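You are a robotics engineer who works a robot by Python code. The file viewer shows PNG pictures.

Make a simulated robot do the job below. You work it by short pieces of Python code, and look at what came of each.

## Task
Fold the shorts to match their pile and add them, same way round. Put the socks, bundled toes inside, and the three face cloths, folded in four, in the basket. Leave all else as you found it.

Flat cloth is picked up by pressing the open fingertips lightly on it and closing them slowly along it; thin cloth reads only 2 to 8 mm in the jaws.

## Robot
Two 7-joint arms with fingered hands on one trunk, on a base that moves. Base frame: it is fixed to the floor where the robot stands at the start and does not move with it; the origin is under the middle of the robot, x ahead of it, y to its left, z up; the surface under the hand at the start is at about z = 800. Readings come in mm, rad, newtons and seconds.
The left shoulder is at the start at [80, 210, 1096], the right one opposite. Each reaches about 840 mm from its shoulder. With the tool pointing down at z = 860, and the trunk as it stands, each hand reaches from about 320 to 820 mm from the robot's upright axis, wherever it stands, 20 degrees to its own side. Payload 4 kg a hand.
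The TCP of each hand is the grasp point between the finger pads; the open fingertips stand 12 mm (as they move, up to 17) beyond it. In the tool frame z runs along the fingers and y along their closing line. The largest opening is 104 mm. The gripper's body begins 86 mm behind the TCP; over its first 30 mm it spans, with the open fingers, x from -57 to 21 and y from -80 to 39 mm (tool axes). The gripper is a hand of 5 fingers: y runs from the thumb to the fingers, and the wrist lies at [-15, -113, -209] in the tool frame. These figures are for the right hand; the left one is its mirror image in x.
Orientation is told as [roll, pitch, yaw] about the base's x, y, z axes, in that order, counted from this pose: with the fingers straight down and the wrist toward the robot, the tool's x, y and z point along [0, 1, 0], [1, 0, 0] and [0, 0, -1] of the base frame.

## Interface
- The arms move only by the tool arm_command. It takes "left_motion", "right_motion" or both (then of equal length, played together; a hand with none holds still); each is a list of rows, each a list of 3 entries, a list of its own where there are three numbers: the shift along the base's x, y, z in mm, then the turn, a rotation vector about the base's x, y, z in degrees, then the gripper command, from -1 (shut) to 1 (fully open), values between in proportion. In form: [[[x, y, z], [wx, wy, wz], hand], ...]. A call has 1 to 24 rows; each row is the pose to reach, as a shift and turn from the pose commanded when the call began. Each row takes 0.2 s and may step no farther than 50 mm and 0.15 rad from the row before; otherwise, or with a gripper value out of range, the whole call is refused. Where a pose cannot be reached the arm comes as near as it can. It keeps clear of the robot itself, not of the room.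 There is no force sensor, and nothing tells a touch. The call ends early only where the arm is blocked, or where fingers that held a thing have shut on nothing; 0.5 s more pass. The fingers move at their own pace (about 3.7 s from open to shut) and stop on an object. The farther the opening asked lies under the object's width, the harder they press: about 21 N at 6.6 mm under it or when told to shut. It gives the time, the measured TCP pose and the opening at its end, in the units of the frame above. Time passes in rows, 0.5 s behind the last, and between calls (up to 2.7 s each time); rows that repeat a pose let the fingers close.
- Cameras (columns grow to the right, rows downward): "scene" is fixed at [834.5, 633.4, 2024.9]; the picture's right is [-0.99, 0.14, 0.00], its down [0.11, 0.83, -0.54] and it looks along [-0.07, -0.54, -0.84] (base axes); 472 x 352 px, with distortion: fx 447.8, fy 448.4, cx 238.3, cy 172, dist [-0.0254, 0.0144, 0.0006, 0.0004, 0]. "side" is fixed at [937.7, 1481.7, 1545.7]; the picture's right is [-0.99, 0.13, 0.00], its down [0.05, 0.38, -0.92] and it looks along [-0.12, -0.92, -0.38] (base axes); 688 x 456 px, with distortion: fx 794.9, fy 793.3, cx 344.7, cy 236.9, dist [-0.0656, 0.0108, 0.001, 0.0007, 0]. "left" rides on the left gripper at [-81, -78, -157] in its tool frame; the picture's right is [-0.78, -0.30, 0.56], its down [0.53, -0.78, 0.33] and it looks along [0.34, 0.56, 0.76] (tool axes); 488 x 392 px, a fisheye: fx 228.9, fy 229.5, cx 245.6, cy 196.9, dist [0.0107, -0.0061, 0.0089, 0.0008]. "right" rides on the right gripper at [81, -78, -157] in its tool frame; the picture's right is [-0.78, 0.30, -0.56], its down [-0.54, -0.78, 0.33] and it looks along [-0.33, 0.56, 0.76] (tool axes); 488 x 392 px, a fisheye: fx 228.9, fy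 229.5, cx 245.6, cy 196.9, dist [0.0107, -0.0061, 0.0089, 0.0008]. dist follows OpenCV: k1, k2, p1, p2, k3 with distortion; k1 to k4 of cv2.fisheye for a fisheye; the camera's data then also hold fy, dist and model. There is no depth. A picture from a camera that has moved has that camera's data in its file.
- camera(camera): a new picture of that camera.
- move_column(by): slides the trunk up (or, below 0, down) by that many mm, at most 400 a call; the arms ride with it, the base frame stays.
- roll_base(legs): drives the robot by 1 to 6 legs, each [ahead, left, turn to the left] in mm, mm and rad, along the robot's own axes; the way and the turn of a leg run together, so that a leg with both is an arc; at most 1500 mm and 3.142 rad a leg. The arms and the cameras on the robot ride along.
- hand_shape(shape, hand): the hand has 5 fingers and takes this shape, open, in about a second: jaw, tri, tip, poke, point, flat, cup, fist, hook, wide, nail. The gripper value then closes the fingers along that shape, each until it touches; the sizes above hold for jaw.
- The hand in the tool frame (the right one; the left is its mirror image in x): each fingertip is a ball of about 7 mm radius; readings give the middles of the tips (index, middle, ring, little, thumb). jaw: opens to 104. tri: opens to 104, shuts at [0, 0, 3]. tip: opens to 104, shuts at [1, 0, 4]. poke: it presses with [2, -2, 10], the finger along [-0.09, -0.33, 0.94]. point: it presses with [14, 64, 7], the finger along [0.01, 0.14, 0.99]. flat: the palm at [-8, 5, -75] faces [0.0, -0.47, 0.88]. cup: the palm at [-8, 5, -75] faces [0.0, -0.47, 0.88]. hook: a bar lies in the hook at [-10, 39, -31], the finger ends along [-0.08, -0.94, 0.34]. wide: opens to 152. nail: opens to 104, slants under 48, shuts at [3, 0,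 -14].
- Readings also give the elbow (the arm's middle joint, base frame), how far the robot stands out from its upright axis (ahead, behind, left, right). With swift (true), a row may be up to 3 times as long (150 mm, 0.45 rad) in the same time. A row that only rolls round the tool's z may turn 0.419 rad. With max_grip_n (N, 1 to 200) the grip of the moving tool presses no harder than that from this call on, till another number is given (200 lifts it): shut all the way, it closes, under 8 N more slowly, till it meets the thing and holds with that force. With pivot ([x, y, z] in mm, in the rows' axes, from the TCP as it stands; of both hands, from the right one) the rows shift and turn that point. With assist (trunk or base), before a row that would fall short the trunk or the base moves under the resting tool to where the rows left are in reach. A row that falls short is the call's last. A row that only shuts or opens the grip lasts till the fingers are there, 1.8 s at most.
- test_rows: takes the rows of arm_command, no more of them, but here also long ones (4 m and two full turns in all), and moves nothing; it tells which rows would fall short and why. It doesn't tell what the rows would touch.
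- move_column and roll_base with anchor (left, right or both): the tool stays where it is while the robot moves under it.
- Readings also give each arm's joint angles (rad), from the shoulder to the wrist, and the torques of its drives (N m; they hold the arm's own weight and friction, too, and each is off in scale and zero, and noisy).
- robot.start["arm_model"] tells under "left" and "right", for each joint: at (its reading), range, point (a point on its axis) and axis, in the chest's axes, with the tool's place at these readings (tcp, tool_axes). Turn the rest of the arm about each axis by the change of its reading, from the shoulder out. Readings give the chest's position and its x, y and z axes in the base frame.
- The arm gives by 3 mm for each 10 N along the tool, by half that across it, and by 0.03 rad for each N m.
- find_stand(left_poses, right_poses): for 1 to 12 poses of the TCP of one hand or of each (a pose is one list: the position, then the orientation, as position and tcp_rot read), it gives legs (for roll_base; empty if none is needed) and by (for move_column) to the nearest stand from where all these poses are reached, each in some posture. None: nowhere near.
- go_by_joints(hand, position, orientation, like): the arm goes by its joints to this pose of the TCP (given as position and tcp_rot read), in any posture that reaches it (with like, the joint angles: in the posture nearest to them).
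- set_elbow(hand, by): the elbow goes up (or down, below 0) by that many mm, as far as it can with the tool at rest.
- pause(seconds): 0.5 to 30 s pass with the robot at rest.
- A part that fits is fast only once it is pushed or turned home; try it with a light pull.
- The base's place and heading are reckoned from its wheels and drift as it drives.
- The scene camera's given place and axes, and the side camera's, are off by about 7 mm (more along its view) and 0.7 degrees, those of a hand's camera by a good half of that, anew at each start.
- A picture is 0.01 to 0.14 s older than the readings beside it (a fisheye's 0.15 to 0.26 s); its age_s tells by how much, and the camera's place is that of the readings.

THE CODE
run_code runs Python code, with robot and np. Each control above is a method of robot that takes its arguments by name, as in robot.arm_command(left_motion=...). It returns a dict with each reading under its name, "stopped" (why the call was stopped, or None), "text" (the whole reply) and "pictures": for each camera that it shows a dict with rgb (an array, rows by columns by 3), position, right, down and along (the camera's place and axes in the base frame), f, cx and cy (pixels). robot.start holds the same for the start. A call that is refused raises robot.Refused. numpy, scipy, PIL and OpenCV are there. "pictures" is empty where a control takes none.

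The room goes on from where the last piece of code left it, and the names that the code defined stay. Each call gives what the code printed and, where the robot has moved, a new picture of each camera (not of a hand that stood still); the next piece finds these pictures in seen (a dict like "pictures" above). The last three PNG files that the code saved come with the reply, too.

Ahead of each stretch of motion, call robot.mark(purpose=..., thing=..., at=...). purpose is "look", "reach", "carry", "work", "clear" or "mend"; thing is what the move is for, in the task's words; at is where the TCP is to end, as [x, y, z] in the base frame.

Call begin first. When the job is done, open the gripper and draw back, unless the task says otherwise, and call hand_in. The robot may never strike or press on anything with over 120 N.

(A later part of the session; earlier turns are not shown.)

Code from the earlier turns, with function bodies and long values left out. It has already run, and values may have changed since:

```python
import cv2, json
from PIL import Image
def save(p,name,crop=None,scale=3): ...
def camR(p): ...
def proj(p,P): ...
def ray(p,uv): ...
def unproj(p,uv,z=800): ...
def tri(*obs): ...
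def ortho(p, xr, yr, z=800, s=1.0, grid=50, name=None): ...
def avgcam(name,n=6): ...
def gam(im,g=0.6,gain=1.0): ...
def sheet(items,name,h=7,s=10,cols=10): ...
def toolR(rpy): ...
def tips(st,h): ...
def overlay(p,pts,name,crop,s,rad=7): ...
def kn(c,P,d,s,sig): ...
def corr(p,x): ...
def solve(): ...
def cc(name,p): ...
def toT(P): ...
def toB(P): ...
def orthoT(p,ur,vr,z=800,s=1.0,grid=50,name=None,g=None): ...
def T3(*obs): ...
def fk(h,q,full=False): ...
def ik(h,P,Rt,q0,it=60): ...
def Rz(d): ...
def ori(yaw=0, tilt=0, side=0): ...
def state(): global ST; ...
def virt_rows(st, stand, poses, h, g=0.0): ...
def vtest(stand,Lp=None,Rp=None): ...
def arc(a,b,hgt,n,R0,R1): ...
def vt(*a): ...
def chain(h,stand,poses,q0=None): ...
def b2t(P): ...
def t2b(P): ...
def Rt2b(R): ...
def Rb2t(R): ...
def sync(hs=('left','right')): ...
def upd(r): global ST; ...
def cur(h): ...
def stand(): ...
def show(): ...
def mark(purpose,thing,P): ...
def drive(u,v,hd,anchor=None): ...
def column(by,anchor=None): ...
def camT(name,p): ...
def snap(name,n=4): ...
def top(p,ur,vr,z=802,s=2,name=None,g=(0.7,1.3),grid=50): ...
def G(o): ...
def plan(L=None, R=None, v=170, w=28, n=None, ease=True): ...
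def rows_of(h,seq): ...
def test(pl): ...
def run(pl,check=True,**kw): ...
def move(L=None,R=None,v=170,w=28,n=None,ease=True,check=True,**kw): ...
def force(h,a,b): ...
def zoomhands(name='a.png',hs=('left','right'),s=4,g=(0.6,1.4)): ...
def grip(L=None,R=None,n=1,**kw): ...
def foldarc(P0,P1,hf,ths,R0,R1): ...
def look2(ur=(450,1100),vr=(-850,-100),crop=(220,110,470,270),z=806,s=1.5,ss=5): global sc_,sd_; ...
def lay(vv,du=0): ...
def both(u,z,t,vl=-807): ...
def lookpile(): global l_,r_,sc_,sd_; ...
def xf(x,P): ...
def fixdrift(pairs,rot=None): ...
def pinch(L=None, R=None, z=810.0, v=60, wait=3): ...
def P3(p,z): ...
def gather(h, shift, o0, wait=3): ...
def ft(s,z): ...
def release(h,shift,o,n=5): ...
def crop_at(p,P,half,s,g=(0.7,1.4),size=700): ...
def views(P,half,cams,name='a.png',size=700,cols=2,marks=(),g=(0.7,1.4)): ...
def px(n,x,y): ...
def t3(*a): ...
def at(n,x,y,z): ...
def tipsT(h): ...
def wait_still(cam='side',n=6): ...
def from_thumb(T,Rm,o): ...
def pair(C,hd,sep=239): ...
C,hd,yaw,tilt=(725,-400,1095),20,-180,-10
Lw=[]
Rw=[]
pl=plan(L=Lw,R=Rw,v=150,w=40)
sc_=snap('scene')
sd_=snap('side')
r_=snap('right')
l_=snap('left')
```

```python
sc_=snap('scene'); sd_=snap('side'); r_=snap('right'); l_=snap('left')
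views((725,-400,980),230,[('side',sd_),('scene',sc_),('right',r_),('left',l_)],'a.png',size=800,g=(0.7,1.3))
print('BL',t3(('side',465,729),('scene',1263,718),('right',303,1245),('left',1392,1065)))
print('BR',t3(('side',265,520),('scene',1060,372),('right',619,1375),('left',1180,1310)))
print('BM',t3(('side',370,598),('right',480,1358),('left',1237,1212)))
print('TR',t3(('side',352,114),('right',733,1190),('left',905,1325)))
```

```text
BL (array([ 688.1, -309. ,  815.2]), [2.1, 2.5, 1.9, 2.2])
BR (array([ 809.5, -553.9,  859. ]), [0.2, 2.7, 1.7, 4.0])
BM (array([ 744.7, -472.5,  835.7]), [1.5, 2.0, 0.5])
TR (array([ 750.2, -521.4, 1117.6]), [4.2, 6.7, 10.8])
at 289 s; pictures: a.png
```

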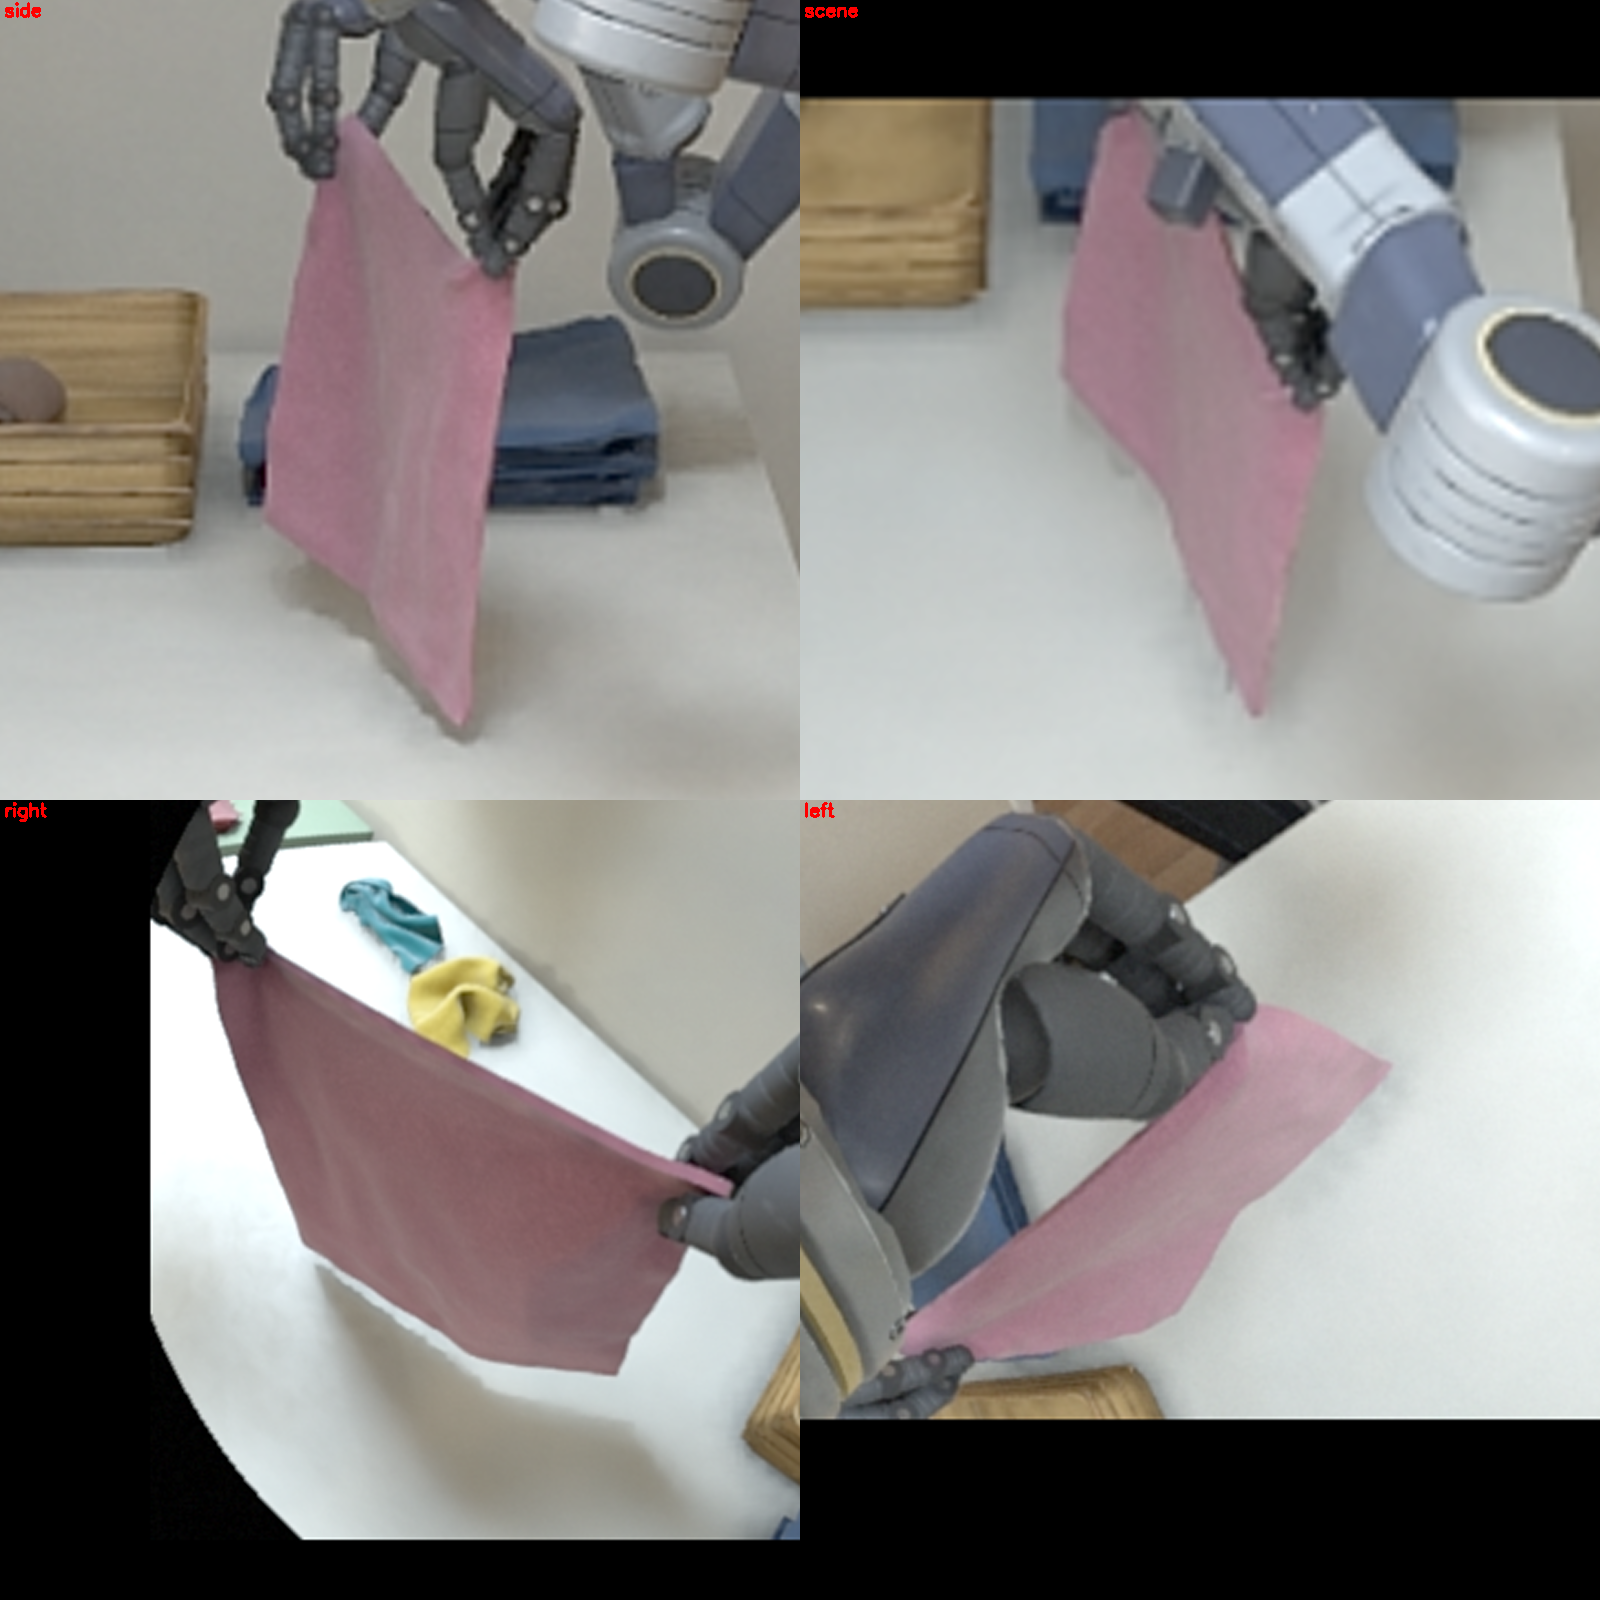

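```python
E=Rz(20)@np.array([1.,0,0]); W=Rz(20)@np.array([0,1.,0])
O=cur('left')[0].copy(); O[2]=803
def LP(s,H,w=0): return O+E*s+W*w+[0,0,H]
RL=ori(-180,-10); 
path=[(26,281,-244,22),(62,250,-246,38),(150,161,-246,38),(186,125,-246,38)]
Lw=[(LP(s,H),RL) for s,H,w,d in path]; Rw=[(LP(s,H-d,w),ori(24,22,10-10*i/3)) for i,(s,H,w,d) in enumerate(path)]
pl=plan(L=Lw,R=Rw,v=90)
print(test(pl))
print(test(plan(L=Lw+[(LP(18,14),ori(-180,-10))],R=Rw+[(LP(54,18,-246),ori(22,35))],v=90)))
mark('work','pink face cloth',Rw[-1][0])
run(pl); show()
sc_=snap('scene'); sd_=snap('side'); r_=snap('right'); l_=snap('left')
views((830,-380,850),210,[('side',sd_),('scene',sc_),('right',r_),('left',l_)],'a.png',size=850,g=(0.7,1.3))
```

```text
every row is in reach
every row is in reach
left tcp [ 858.5 -222.7  927.9] err [-0.   0.4 -0.1] open 0.0 elbow [ 657. -124. 1203.] q [ 0.18  1.56 -1.83  0.55  1.95 -1.88 -2.8 ] tq [ 2.01 15.66  1.88 -0.9  -0.07 -0.74  0.33]
right tcp [ 943.5 -454.4  888.9] err [ 0.8 -0.1 -1.1] open 0.0 elbow [ 535. -697.  956.] q [ 0.37  0.67 -0.87  1.37  0.38 -0.78  0.14] tq [ 0.86 11.15  2.88  5.09 -0.41  1.11  0.1 ]
stand [ 292.5 -417.1    1.1 1199.9] t 292.9
at 293 s; pictures: scene, right, left, side, a.png
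```

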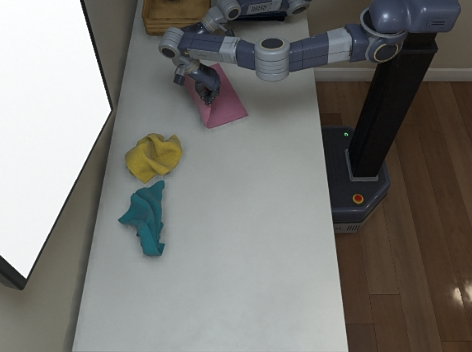

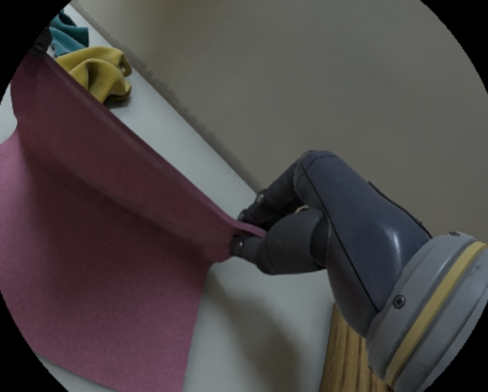

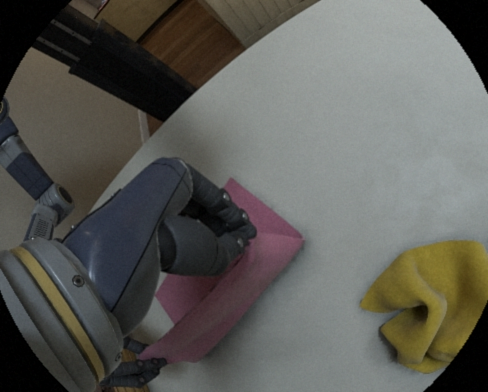

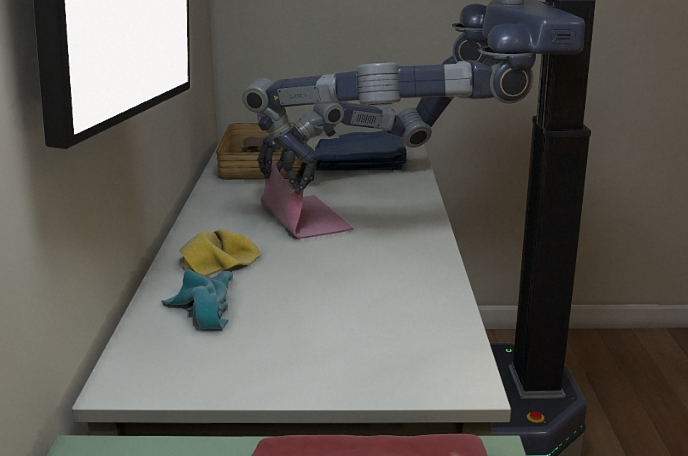

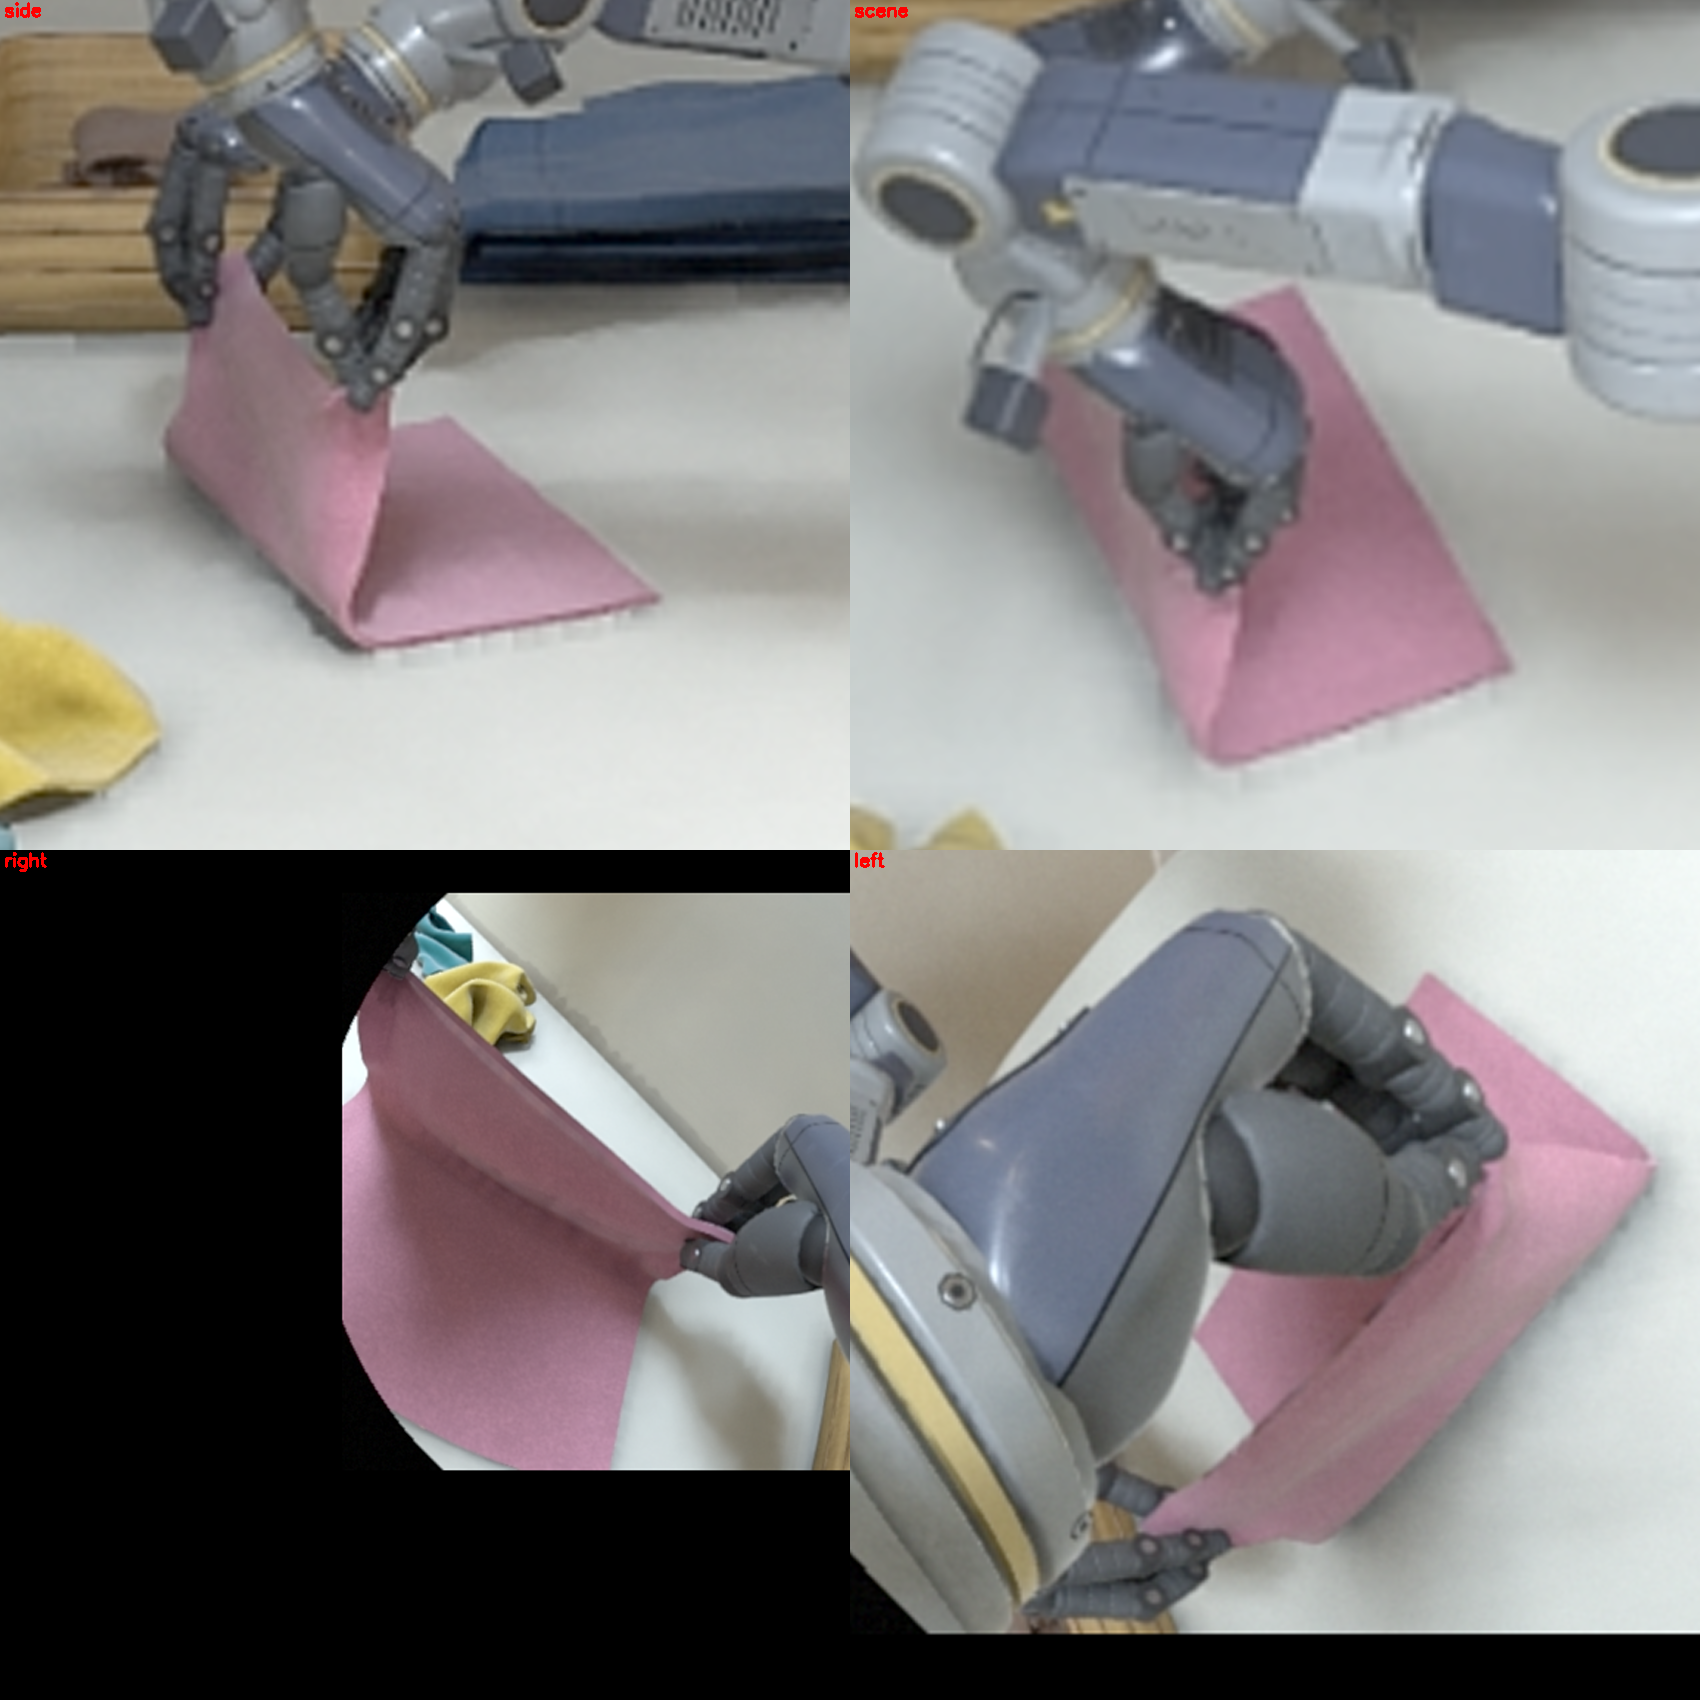

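```python
def sw(P): d=np.array(P,float)-O; return np.array([d@E,d@W,d[2]]).round(1)
BL=(at('scene',1515,670,803)+at('left',1428,972,803))/2; print(at('scene',1515,670,803),at('left',1428,972,803),at('side',661,598,803))
BR=(at('scene',1297,284,803)+at('left',1193,1335,803))/2; print(at('scene',1297,284,803),at('left',1193,1335,803),at('side',450,416,803))
print('BL',sw(BL),'BR',sw(BR),np.linalg.norm(BL-BR))
print('left edge touch',sw(at('scene',1240,765,803)),sw(at('scene',1380,718,803)))
print('left bend',sw(t3(('side',350,610),('scene',1210,745))[0]))
print('right edge',sw(at('right',612,1465,803)),sw(at('right',640,1320,803)))
print('right bend',sw(t3(('side',165,440),('left',1325,1541))[0]))
print('TR',t3(('side',233,250),('left',1140,1528)),sw(t3(('side',233,250),('left',1140,1528))[0]))
print('hands',sw(cur('left')[0]),sw(cur('right')[0]))
```

```text
[ 714.1 -266.1  803. ] [ 716.5 -262.5  803. ] [ 714.2 -267.   803. ]
[ 825.1 -524.5  803. ] [ 824.8 -517.8  803. ] [ 824.6 -527.7  803. ]
BL [37.3 10.3  0. ] BR [  52.5 -268.5    0. ] 279.2759298614902
left edge touch [176.6  18.5   0. ] [105.7  14.5   0. ]
left bend [189.8  16.5  18.4]
right edge [  74.4 -268.6    0. ] [ 178.1 -260.4    0. ]
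right bend [ 210.9 -249.5   14.8]
TR (array([ 928.8, -459.8,  916.1]), [0.8, 0.8]) [ 171.1 -246.4  113.1]
hands [186.  -0. 125.] [ 186. -246.   87.]
at 293 s; pictures: none, as the robot has not moved
```

```python
O=np.array([715,-265.5,803.]); E=Rz(23.3)@np.array([1.,0,0]); W=Rz(23.3)@np.array([0,1.,0])
print(sw(cur('left')[0]),sw(cur('right')[0]))
Lw=[(LP(113,122,-13),ori(-180,-12)),(LP(62,76,-10),ori(-180,-16)),(LP(28,38,-9),ori(-180,-20))]
Rw=[(LP(113,92,-261),ori(23,26,0)),(LP(68,51,-259),ori(23,31,0)),(LP(48,26,-258),ori(23,35,0))]
mark('work','pink face cloth',Rw[-1][0])
move(L=Lw,R=Rw,v=80); show()
sc_=snap('scene'); sd_=snap('side'); r_=snap('right'); l_=snap('left')
views((815,-375,815),190,[('side',sd_),('scene',sc_),('right',r_),('left',l_)],'a.png',size=850,g=(0.7,1.3),marks=[LP(0,0,0),LP(0,0,-280)])
```

```text
[148.6 -17.9 125. ] [ 134.5 -263.5   87. ]
left tcp [ 743.9 -262.5  840.9] err [-0.4  0.2 -0.1] open 0.0 elbow [ 621.  -43. 1184.] q [ 0.47  1.5  -1.93  1.4   1.79 -1.4  -2.29] tq [ 2.11 12.53  3.98  0.59  0.2  -0.6   0.33]
right tcp [ 862.1 -483.4  828.5] err [ 1.   0.1 -0.5] open 0.0 elbow [ 381. -656.  901.] q [ 0.89  0.13 -1.11  1.57  0.5  -0.39 -0.4 ] tq [0.54 3.96 1.22 6.6  0.03 1.33 0.1 ]
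stand [ 292.5 -417.1    1.1 1199.8] t 295.4
at 295 s; pictures: scene, right, left, side, a.png
```

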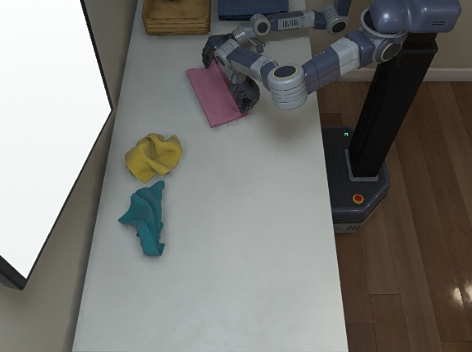

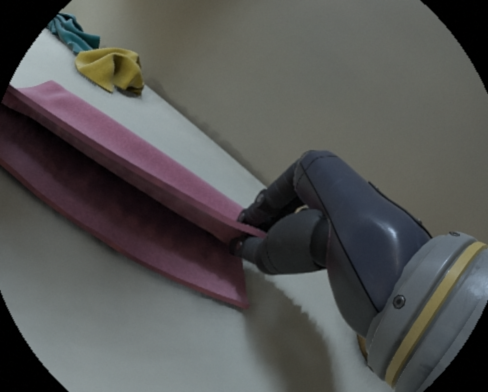

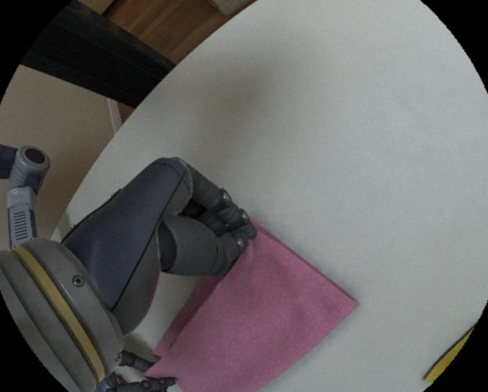

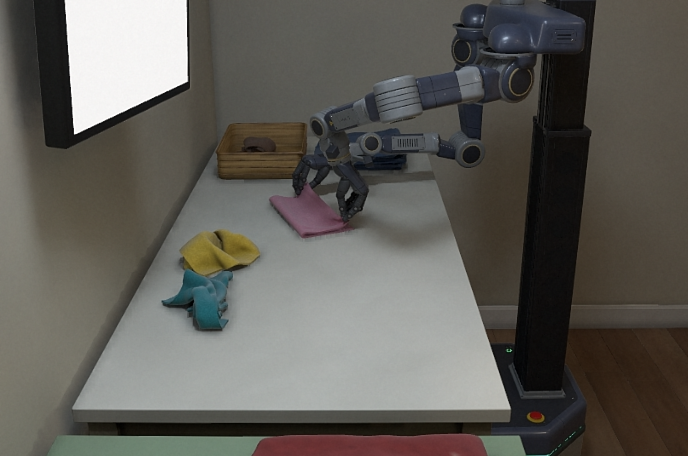

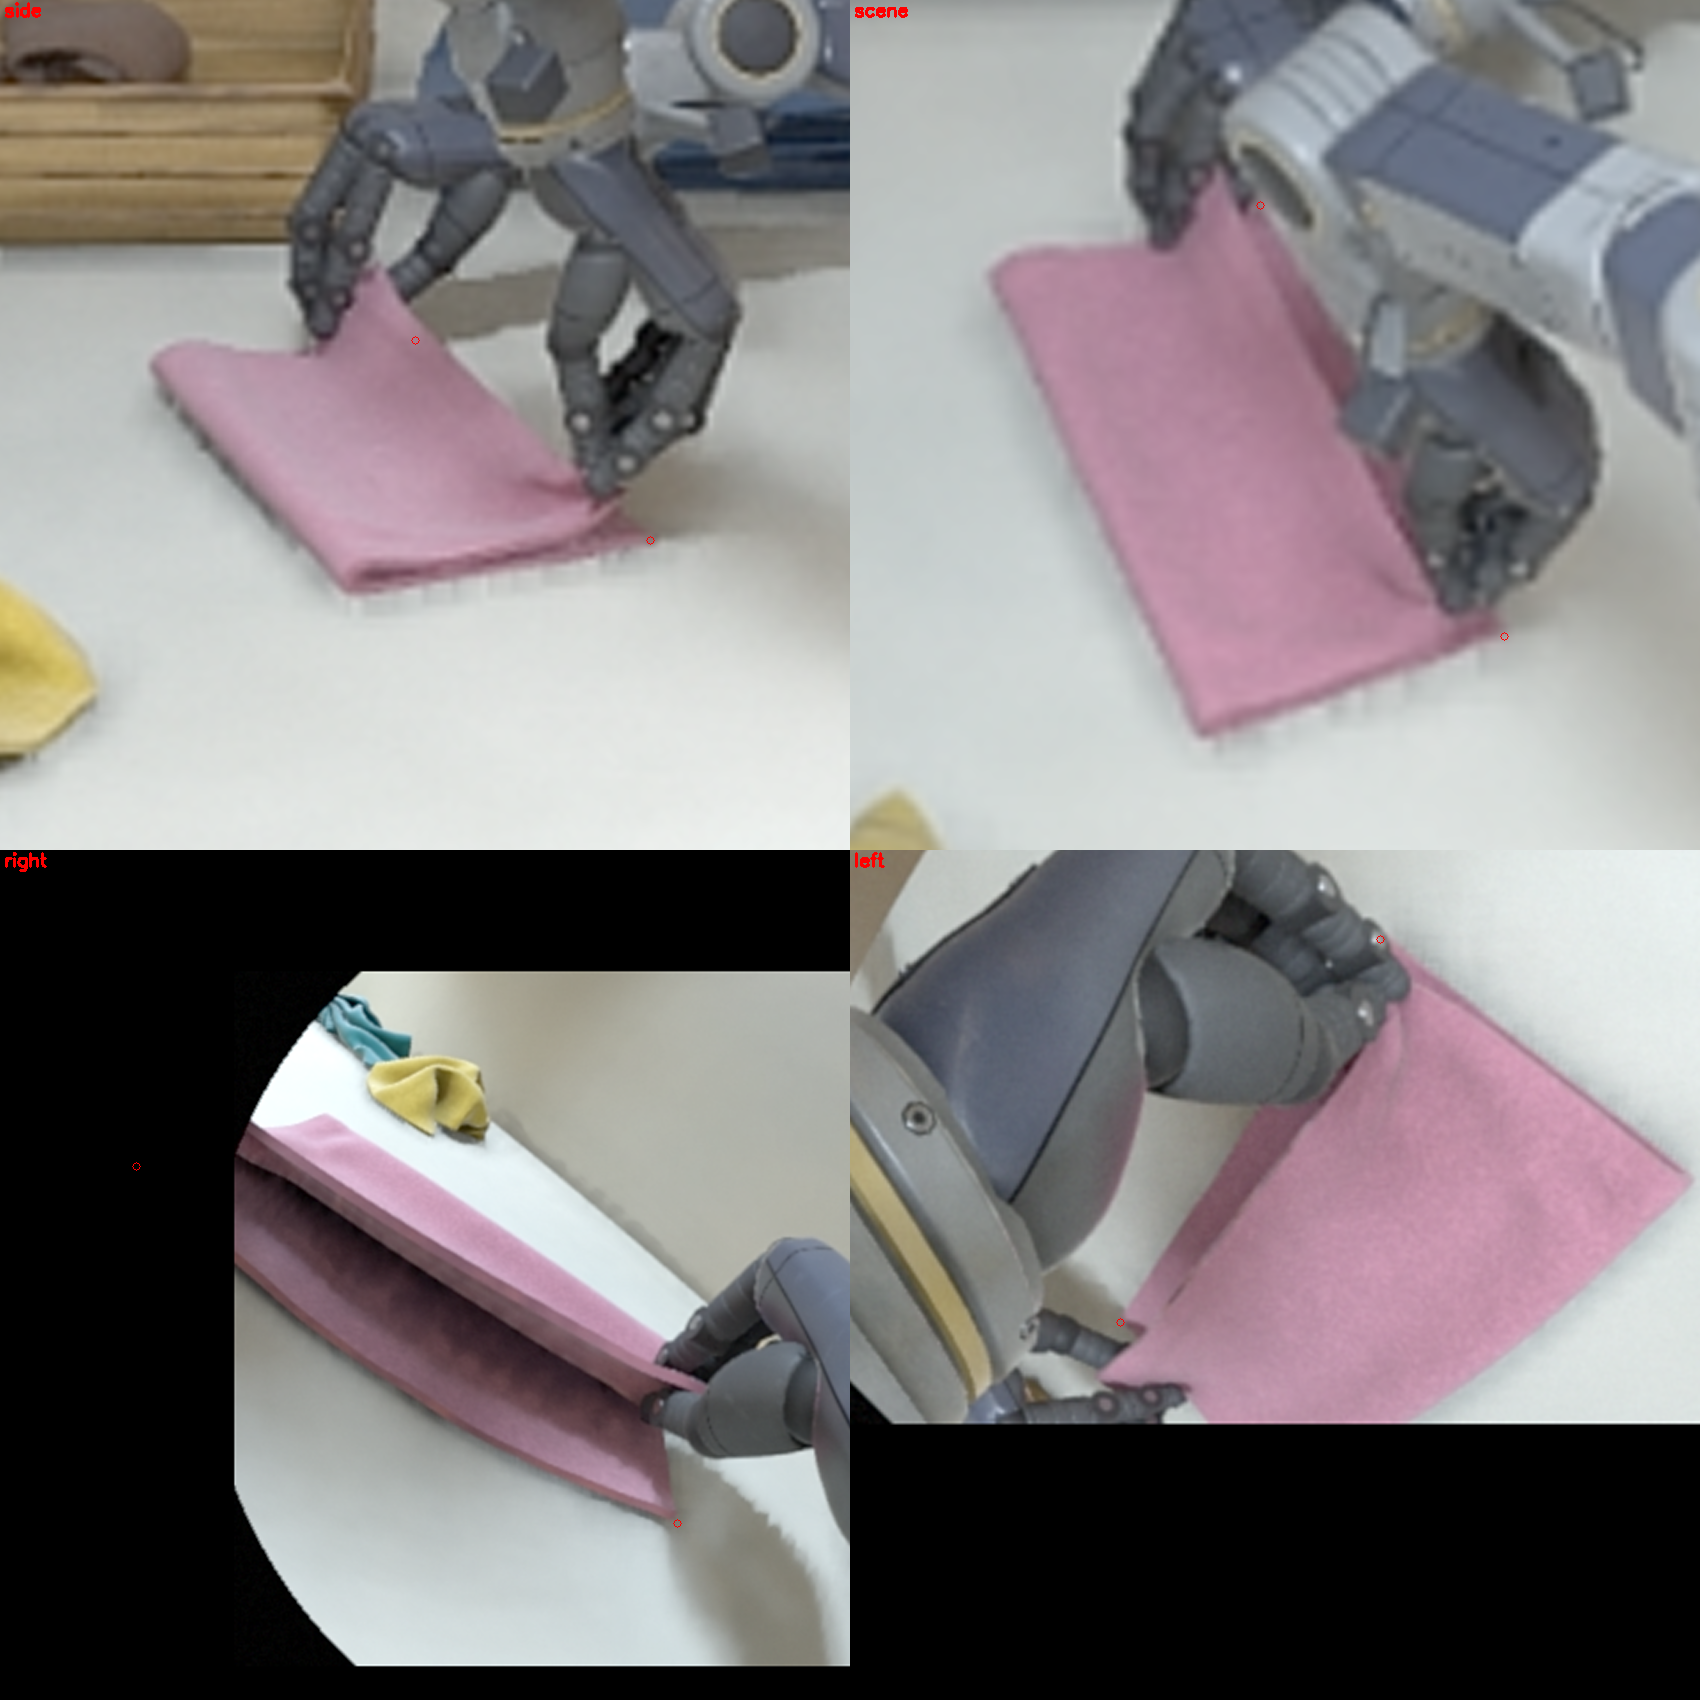

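```python
print('fold L',sw(t3(('side',341,585),('scene',1200,735),('left',1692,1182))[0]))
print('fold R',sw(t3(('side',151,368),('scene',988,276))[0]))
print('TR',t3(('side',372,262),('scene',1217,167),('left',1100,1380)),sw(t3(('side',372,262),('scene',1217,167),('left',1100,1380))[0]))
print('BR',sw(at('right',675,1516,802)))
print('tips R',[sw(p) for p in tipsT('right')]); print('tips L',[sw(p) for p in tipsT('left')])
def topf(p,z,name,ur=(680,980),vr=(-560,-170),s=3): return top(p,ur,vr,z=z,s=s,name=name,g=(0.7,1.3))
topf(sc_,808,'a.png');
```

```text
fold L [139.3   0.6   2.4]
fold R [ 131.6 -283.5    4. ]
TR (array([ 843. , -499.4,  848.9]), [1.9, 0.1, 1.9]) [  25.  -265.5   45.9]
BR [   4.9 -280.2   -1. ]
tips R [array([  56.6, -251.8,   25. ]), array([  53.4, -269.4,   24.2]), array([  48. , -286.1,   25.3]), array([  42. , -301.5,   35.5]), array([  45.3, -257.6,   18.5])]
tips L [array([24.8, -1. , 30.8]), array([ 22. , -19.4,  34.2]), array([ 16.6, -34.3,  37.2]), array([  6.2, -45.5,  48.9]), array([ 22. , -10.1,  37.4])]
at 295 s; pictures: a.png
```

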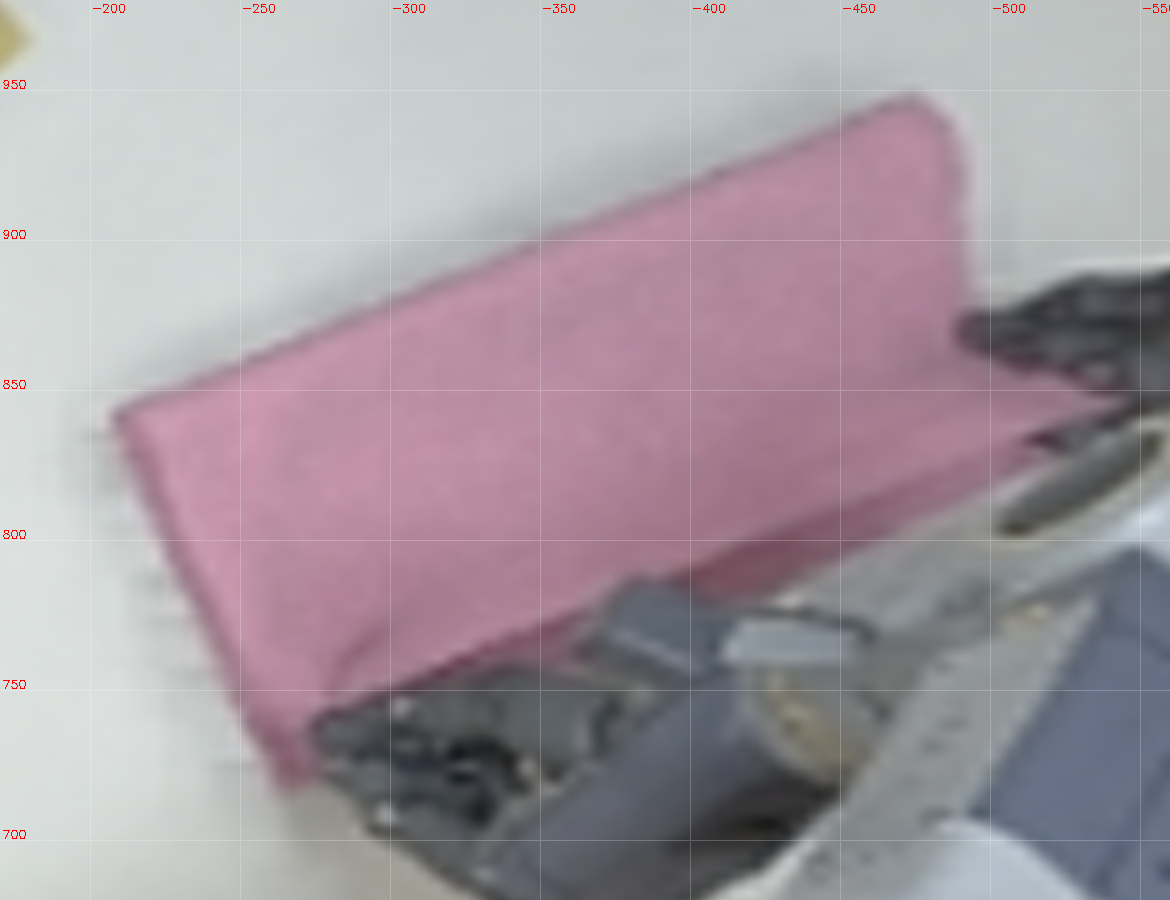

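```python
RR=ori(23,35,0); RL=ori(-180,-20)
mark('work','pink face cloth',LP(44,19,-264))
pl=plan(L=[(LP(12,17,-6),RL)],R=[(LP(44,19,-264),RR)],v=50)
yR=RR[:,1]; PR=LP(44,19,-264); PL=LP(12,17,-6)
for i in range(1,6):
    pl['right'].append((PR+yR*11*min(1,i/4),RR,G(22))); pl['left'].append((PL+np.array([0,0,1.*i]),RL,G(20)))
run(pl)
mark('clear','pink face cloth',LP(-45,60,-262))
P1=cur('right')[0]
move(L=[(PL+[0,0,25],RL,22),(PL+[5,-5,60],ori(-170,-15),28),(PL+[25,-30,100],ori(-150,-8),32)],R=[(P1-E*28+[0,0,-1],RR,24),(P1-E*60+[0,0,2],RR,26),(LP(-45,60,-262),ori(23,25),30)],v=80,w=35); show()
sc_=snap('scene'); sd_=snap('side'); r_=snap('right'); l_=snap('left')
views((815,-375,815),190,[('side',sd_),('scene',sc_),('right',r_),('left',l_)],'a.png',size=850,g=(0.7,1.3),marks=[LP(0,0,0),LP(0,0,-280)])
```

```text
left tcp [ 752.8 -296.   919.8] err [-0.6  0.3 -0.2] open 31.0 elbow [ 628.  -54. 1204.] q [ 0.43  1.57 -1.78  1.2   2.12 -1.55 -1.93] tq [ 1.7  13.63  4.61 -0.08  0.73 -0.43  0.35]
right tcp [ 777.8 -524.1  862. ] err [ 0.5 -0.1 -1. ] open 28.1 elbow [ 326. -555.  911.] q [ 1.16 -0.24 -1.02  1.96  0.44 -0.93 -0.73] tq [ 0.81 -0.48 -1.76  6.37  0.66  0.97  0.21]
stand [ 292.5 -417.1    1.1 1199.9] t 300.2
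at 300 s; pictures: scene, right, left, side, a.png
```

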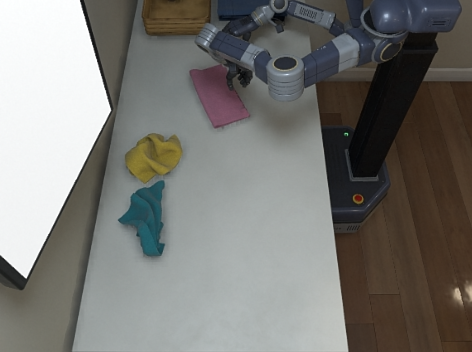

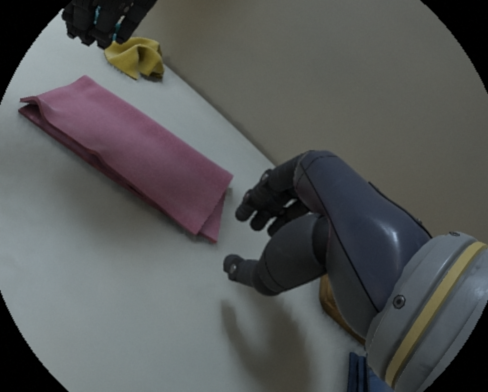

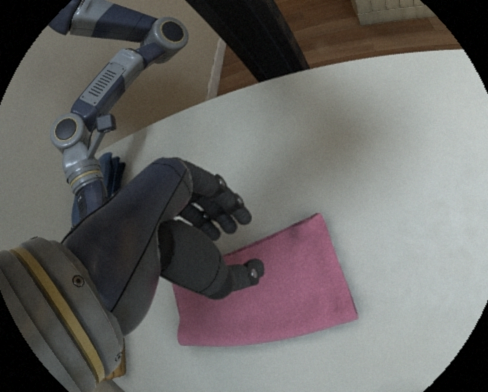

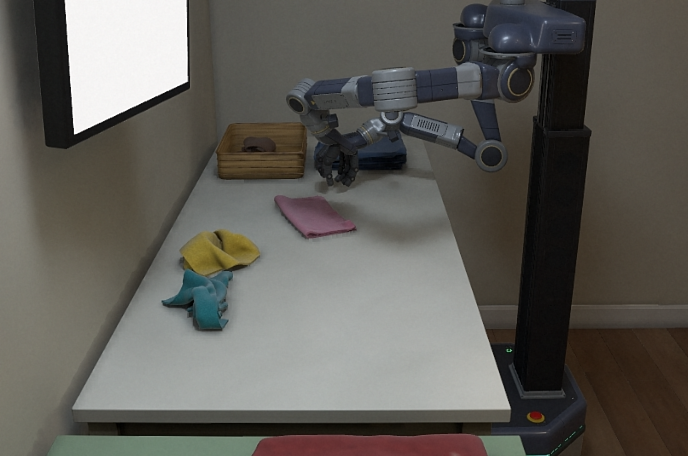

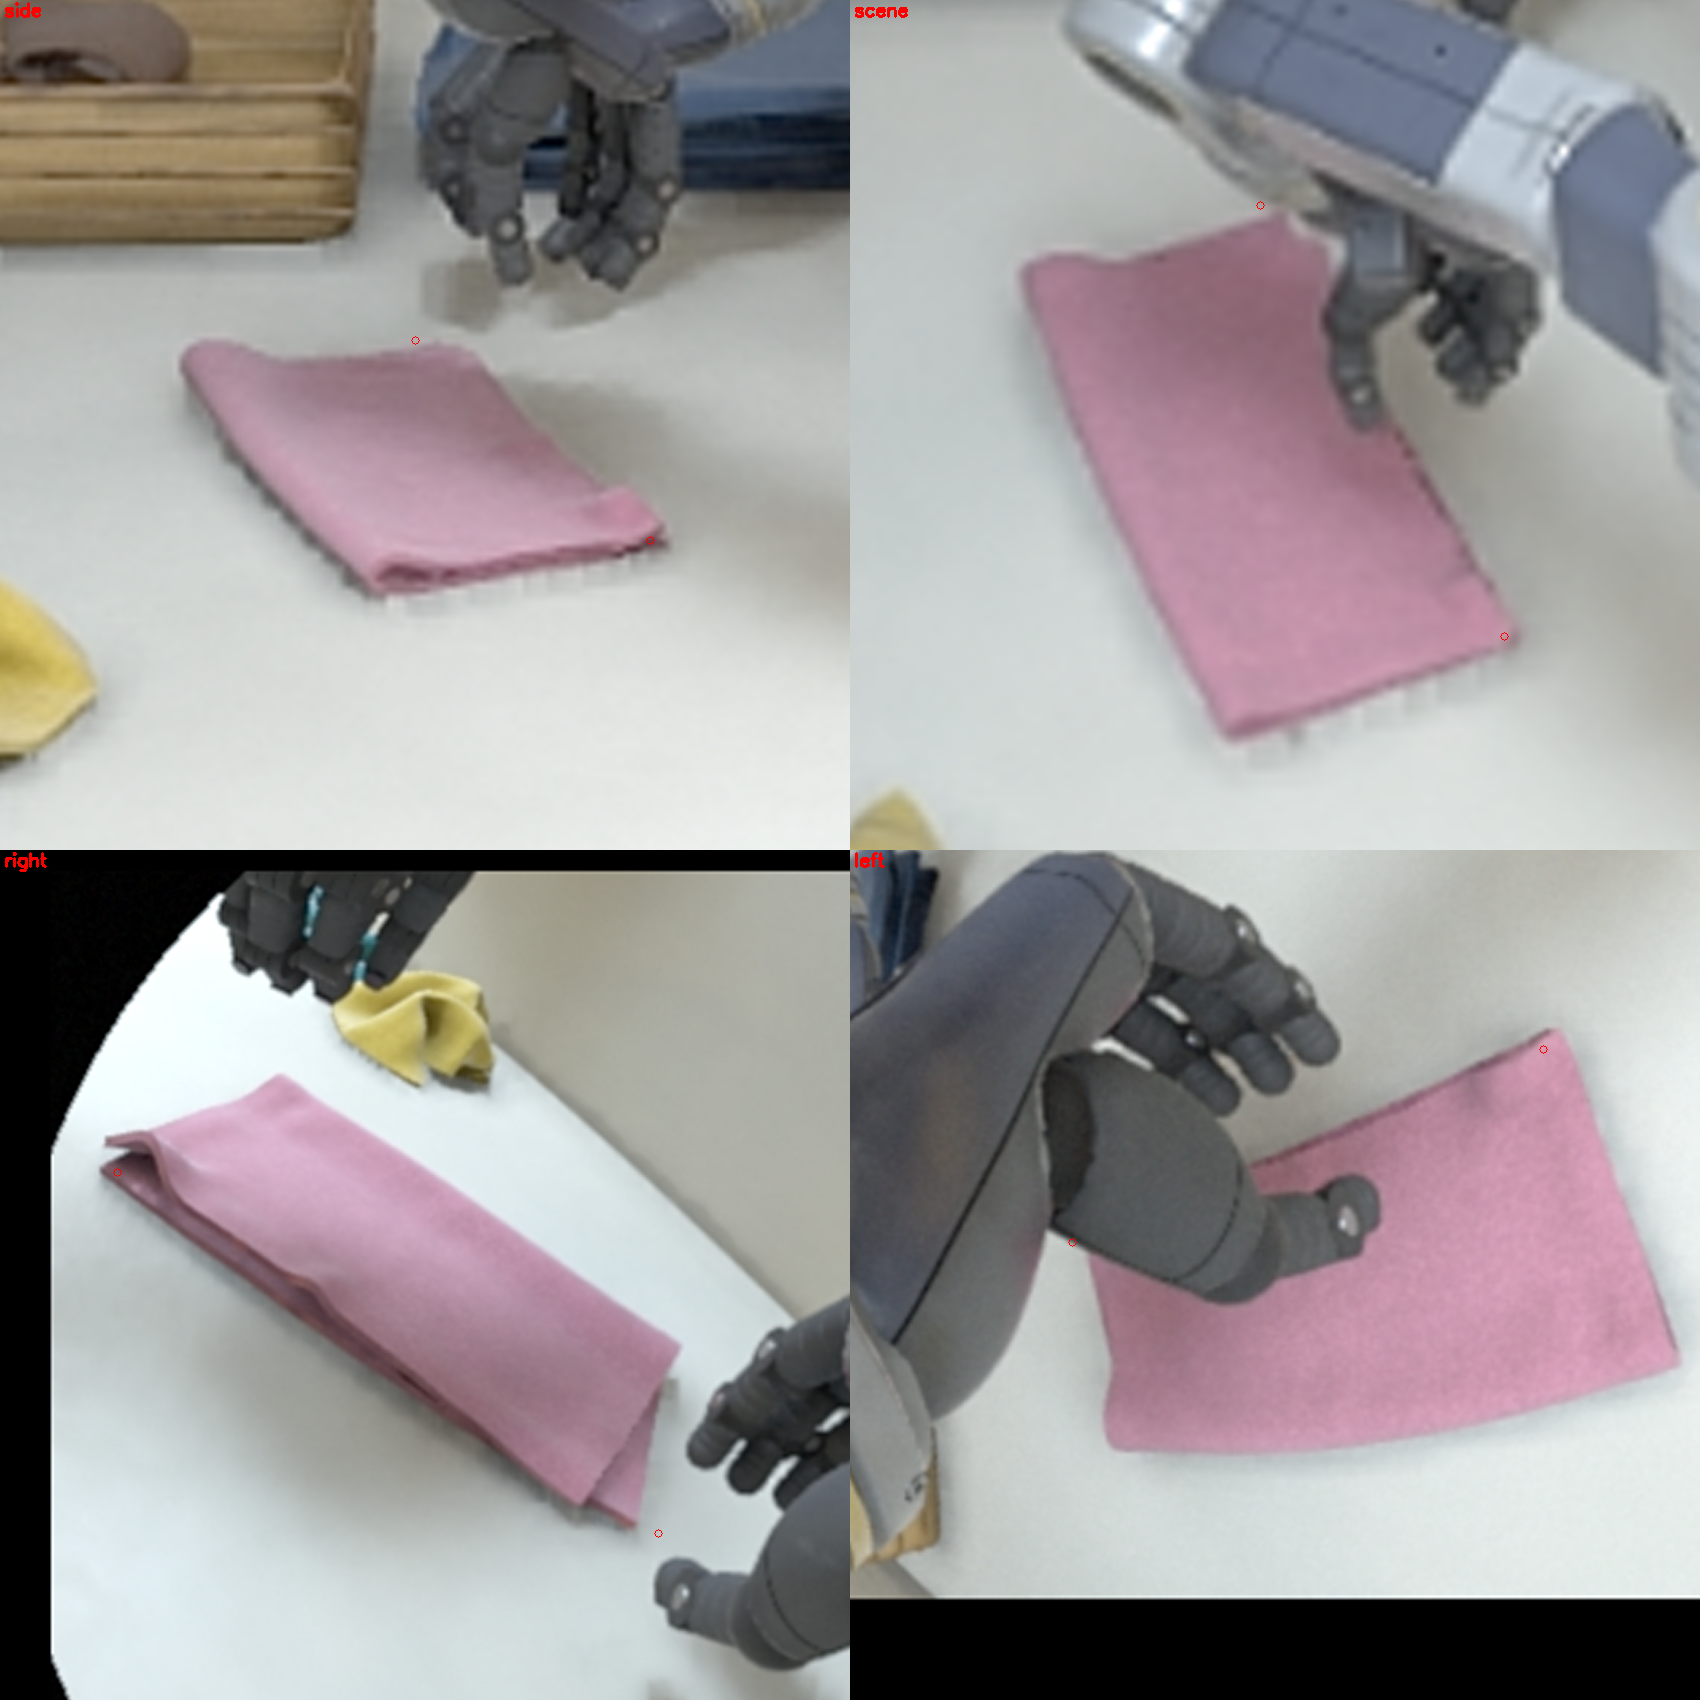

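```python
def topsw(cams,z,name,sr=(-40,170),wr=(-320,40),s=2.6):
    ims=[]
    S,Wv=np.meshgrid(np.arange(sr[1],sr[0],-1/s),np.arange(wr[1],wr[0],-1/s),indexing='ij')
    P=O[None,None]+S[...,None]*E+Wv[...,None]*W; P[...,2]=z
    for n,p in cams:
        uv=proj(p,P).astype(np.float32); im=cv2.remap(gam(p['rgbf'],0.7,1.4),uv[...,0],uv[...,1],cv2.INTER_CUBIC)
        ov=im.copy()
        for a in range(int(np.ceil(sr[0]/20)*20),sr[1],20):
            y=int((sr[1]-a)*s); cv2.line(ov,(0,y),(im.shape[1],y),(255,255,255),1); cv2.putText(im,str(a),(2,y-2),0,0.4,(255,0,0),1); cv2.putText(ov,str(a),(2,y-2),0,0.4,(255,0,0),1)
        for a in range(int(np.ceil(wr[0]/20)*20),wr[1],20):
            x=int((wr[1]-a)*s); cv2.line(ov,(x,0),(x,im.shape[0]),(255,255,255),1); cv2.putText(im,str(a),(x+2,12),0,0.4,(255,0,0),1); cv2.putText(ov,str(a),(x+2,12),0,0.4,(255,0,0),1)
        im=cv2.addWeighted(im,0.7,ov,0.3,0); cv2.putText(im,n,(40,40),0,0.7,(255,0,0),2); ims.append(im)
    while len(ims)%2 and len(ims)>1: ims.append(np.zeros_like(ims[0]))
    Image.fromarray(np.vstack([np.hstack(ims[i:i+2]) for i in range(0,len(ims),2)])).save(name)
topsw([('scene',sc_),('left',l_),('right',r_),('side',sd_)],805,'a.png')
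print('BR',sw(at('right',636,1526,801)),'TR',sw(at('right',583,1507,805)),'BL',sw(at('right',103,1172,801)),'TL',sw(t3(('right',107,1140),('left',1558,1030))[0]))
print('foldR top',sw(t3(('right',682,1348),('side',205,340))[0]),'foldL',sw(t3(('right',283,1074),('left',1679,1360))[0]))
```

```text
BR [  -0.5 -270.1   -2. ] TR [ -10.1 -243.9    2. ] BL [-3.   6.3 -2. ] TL [-1.4  9.3 11.4]
foldR top [ 109.8 -265.8   21.1] foldL [126.7  10.8  15.1]
at 300 s; pictures: a.png
```

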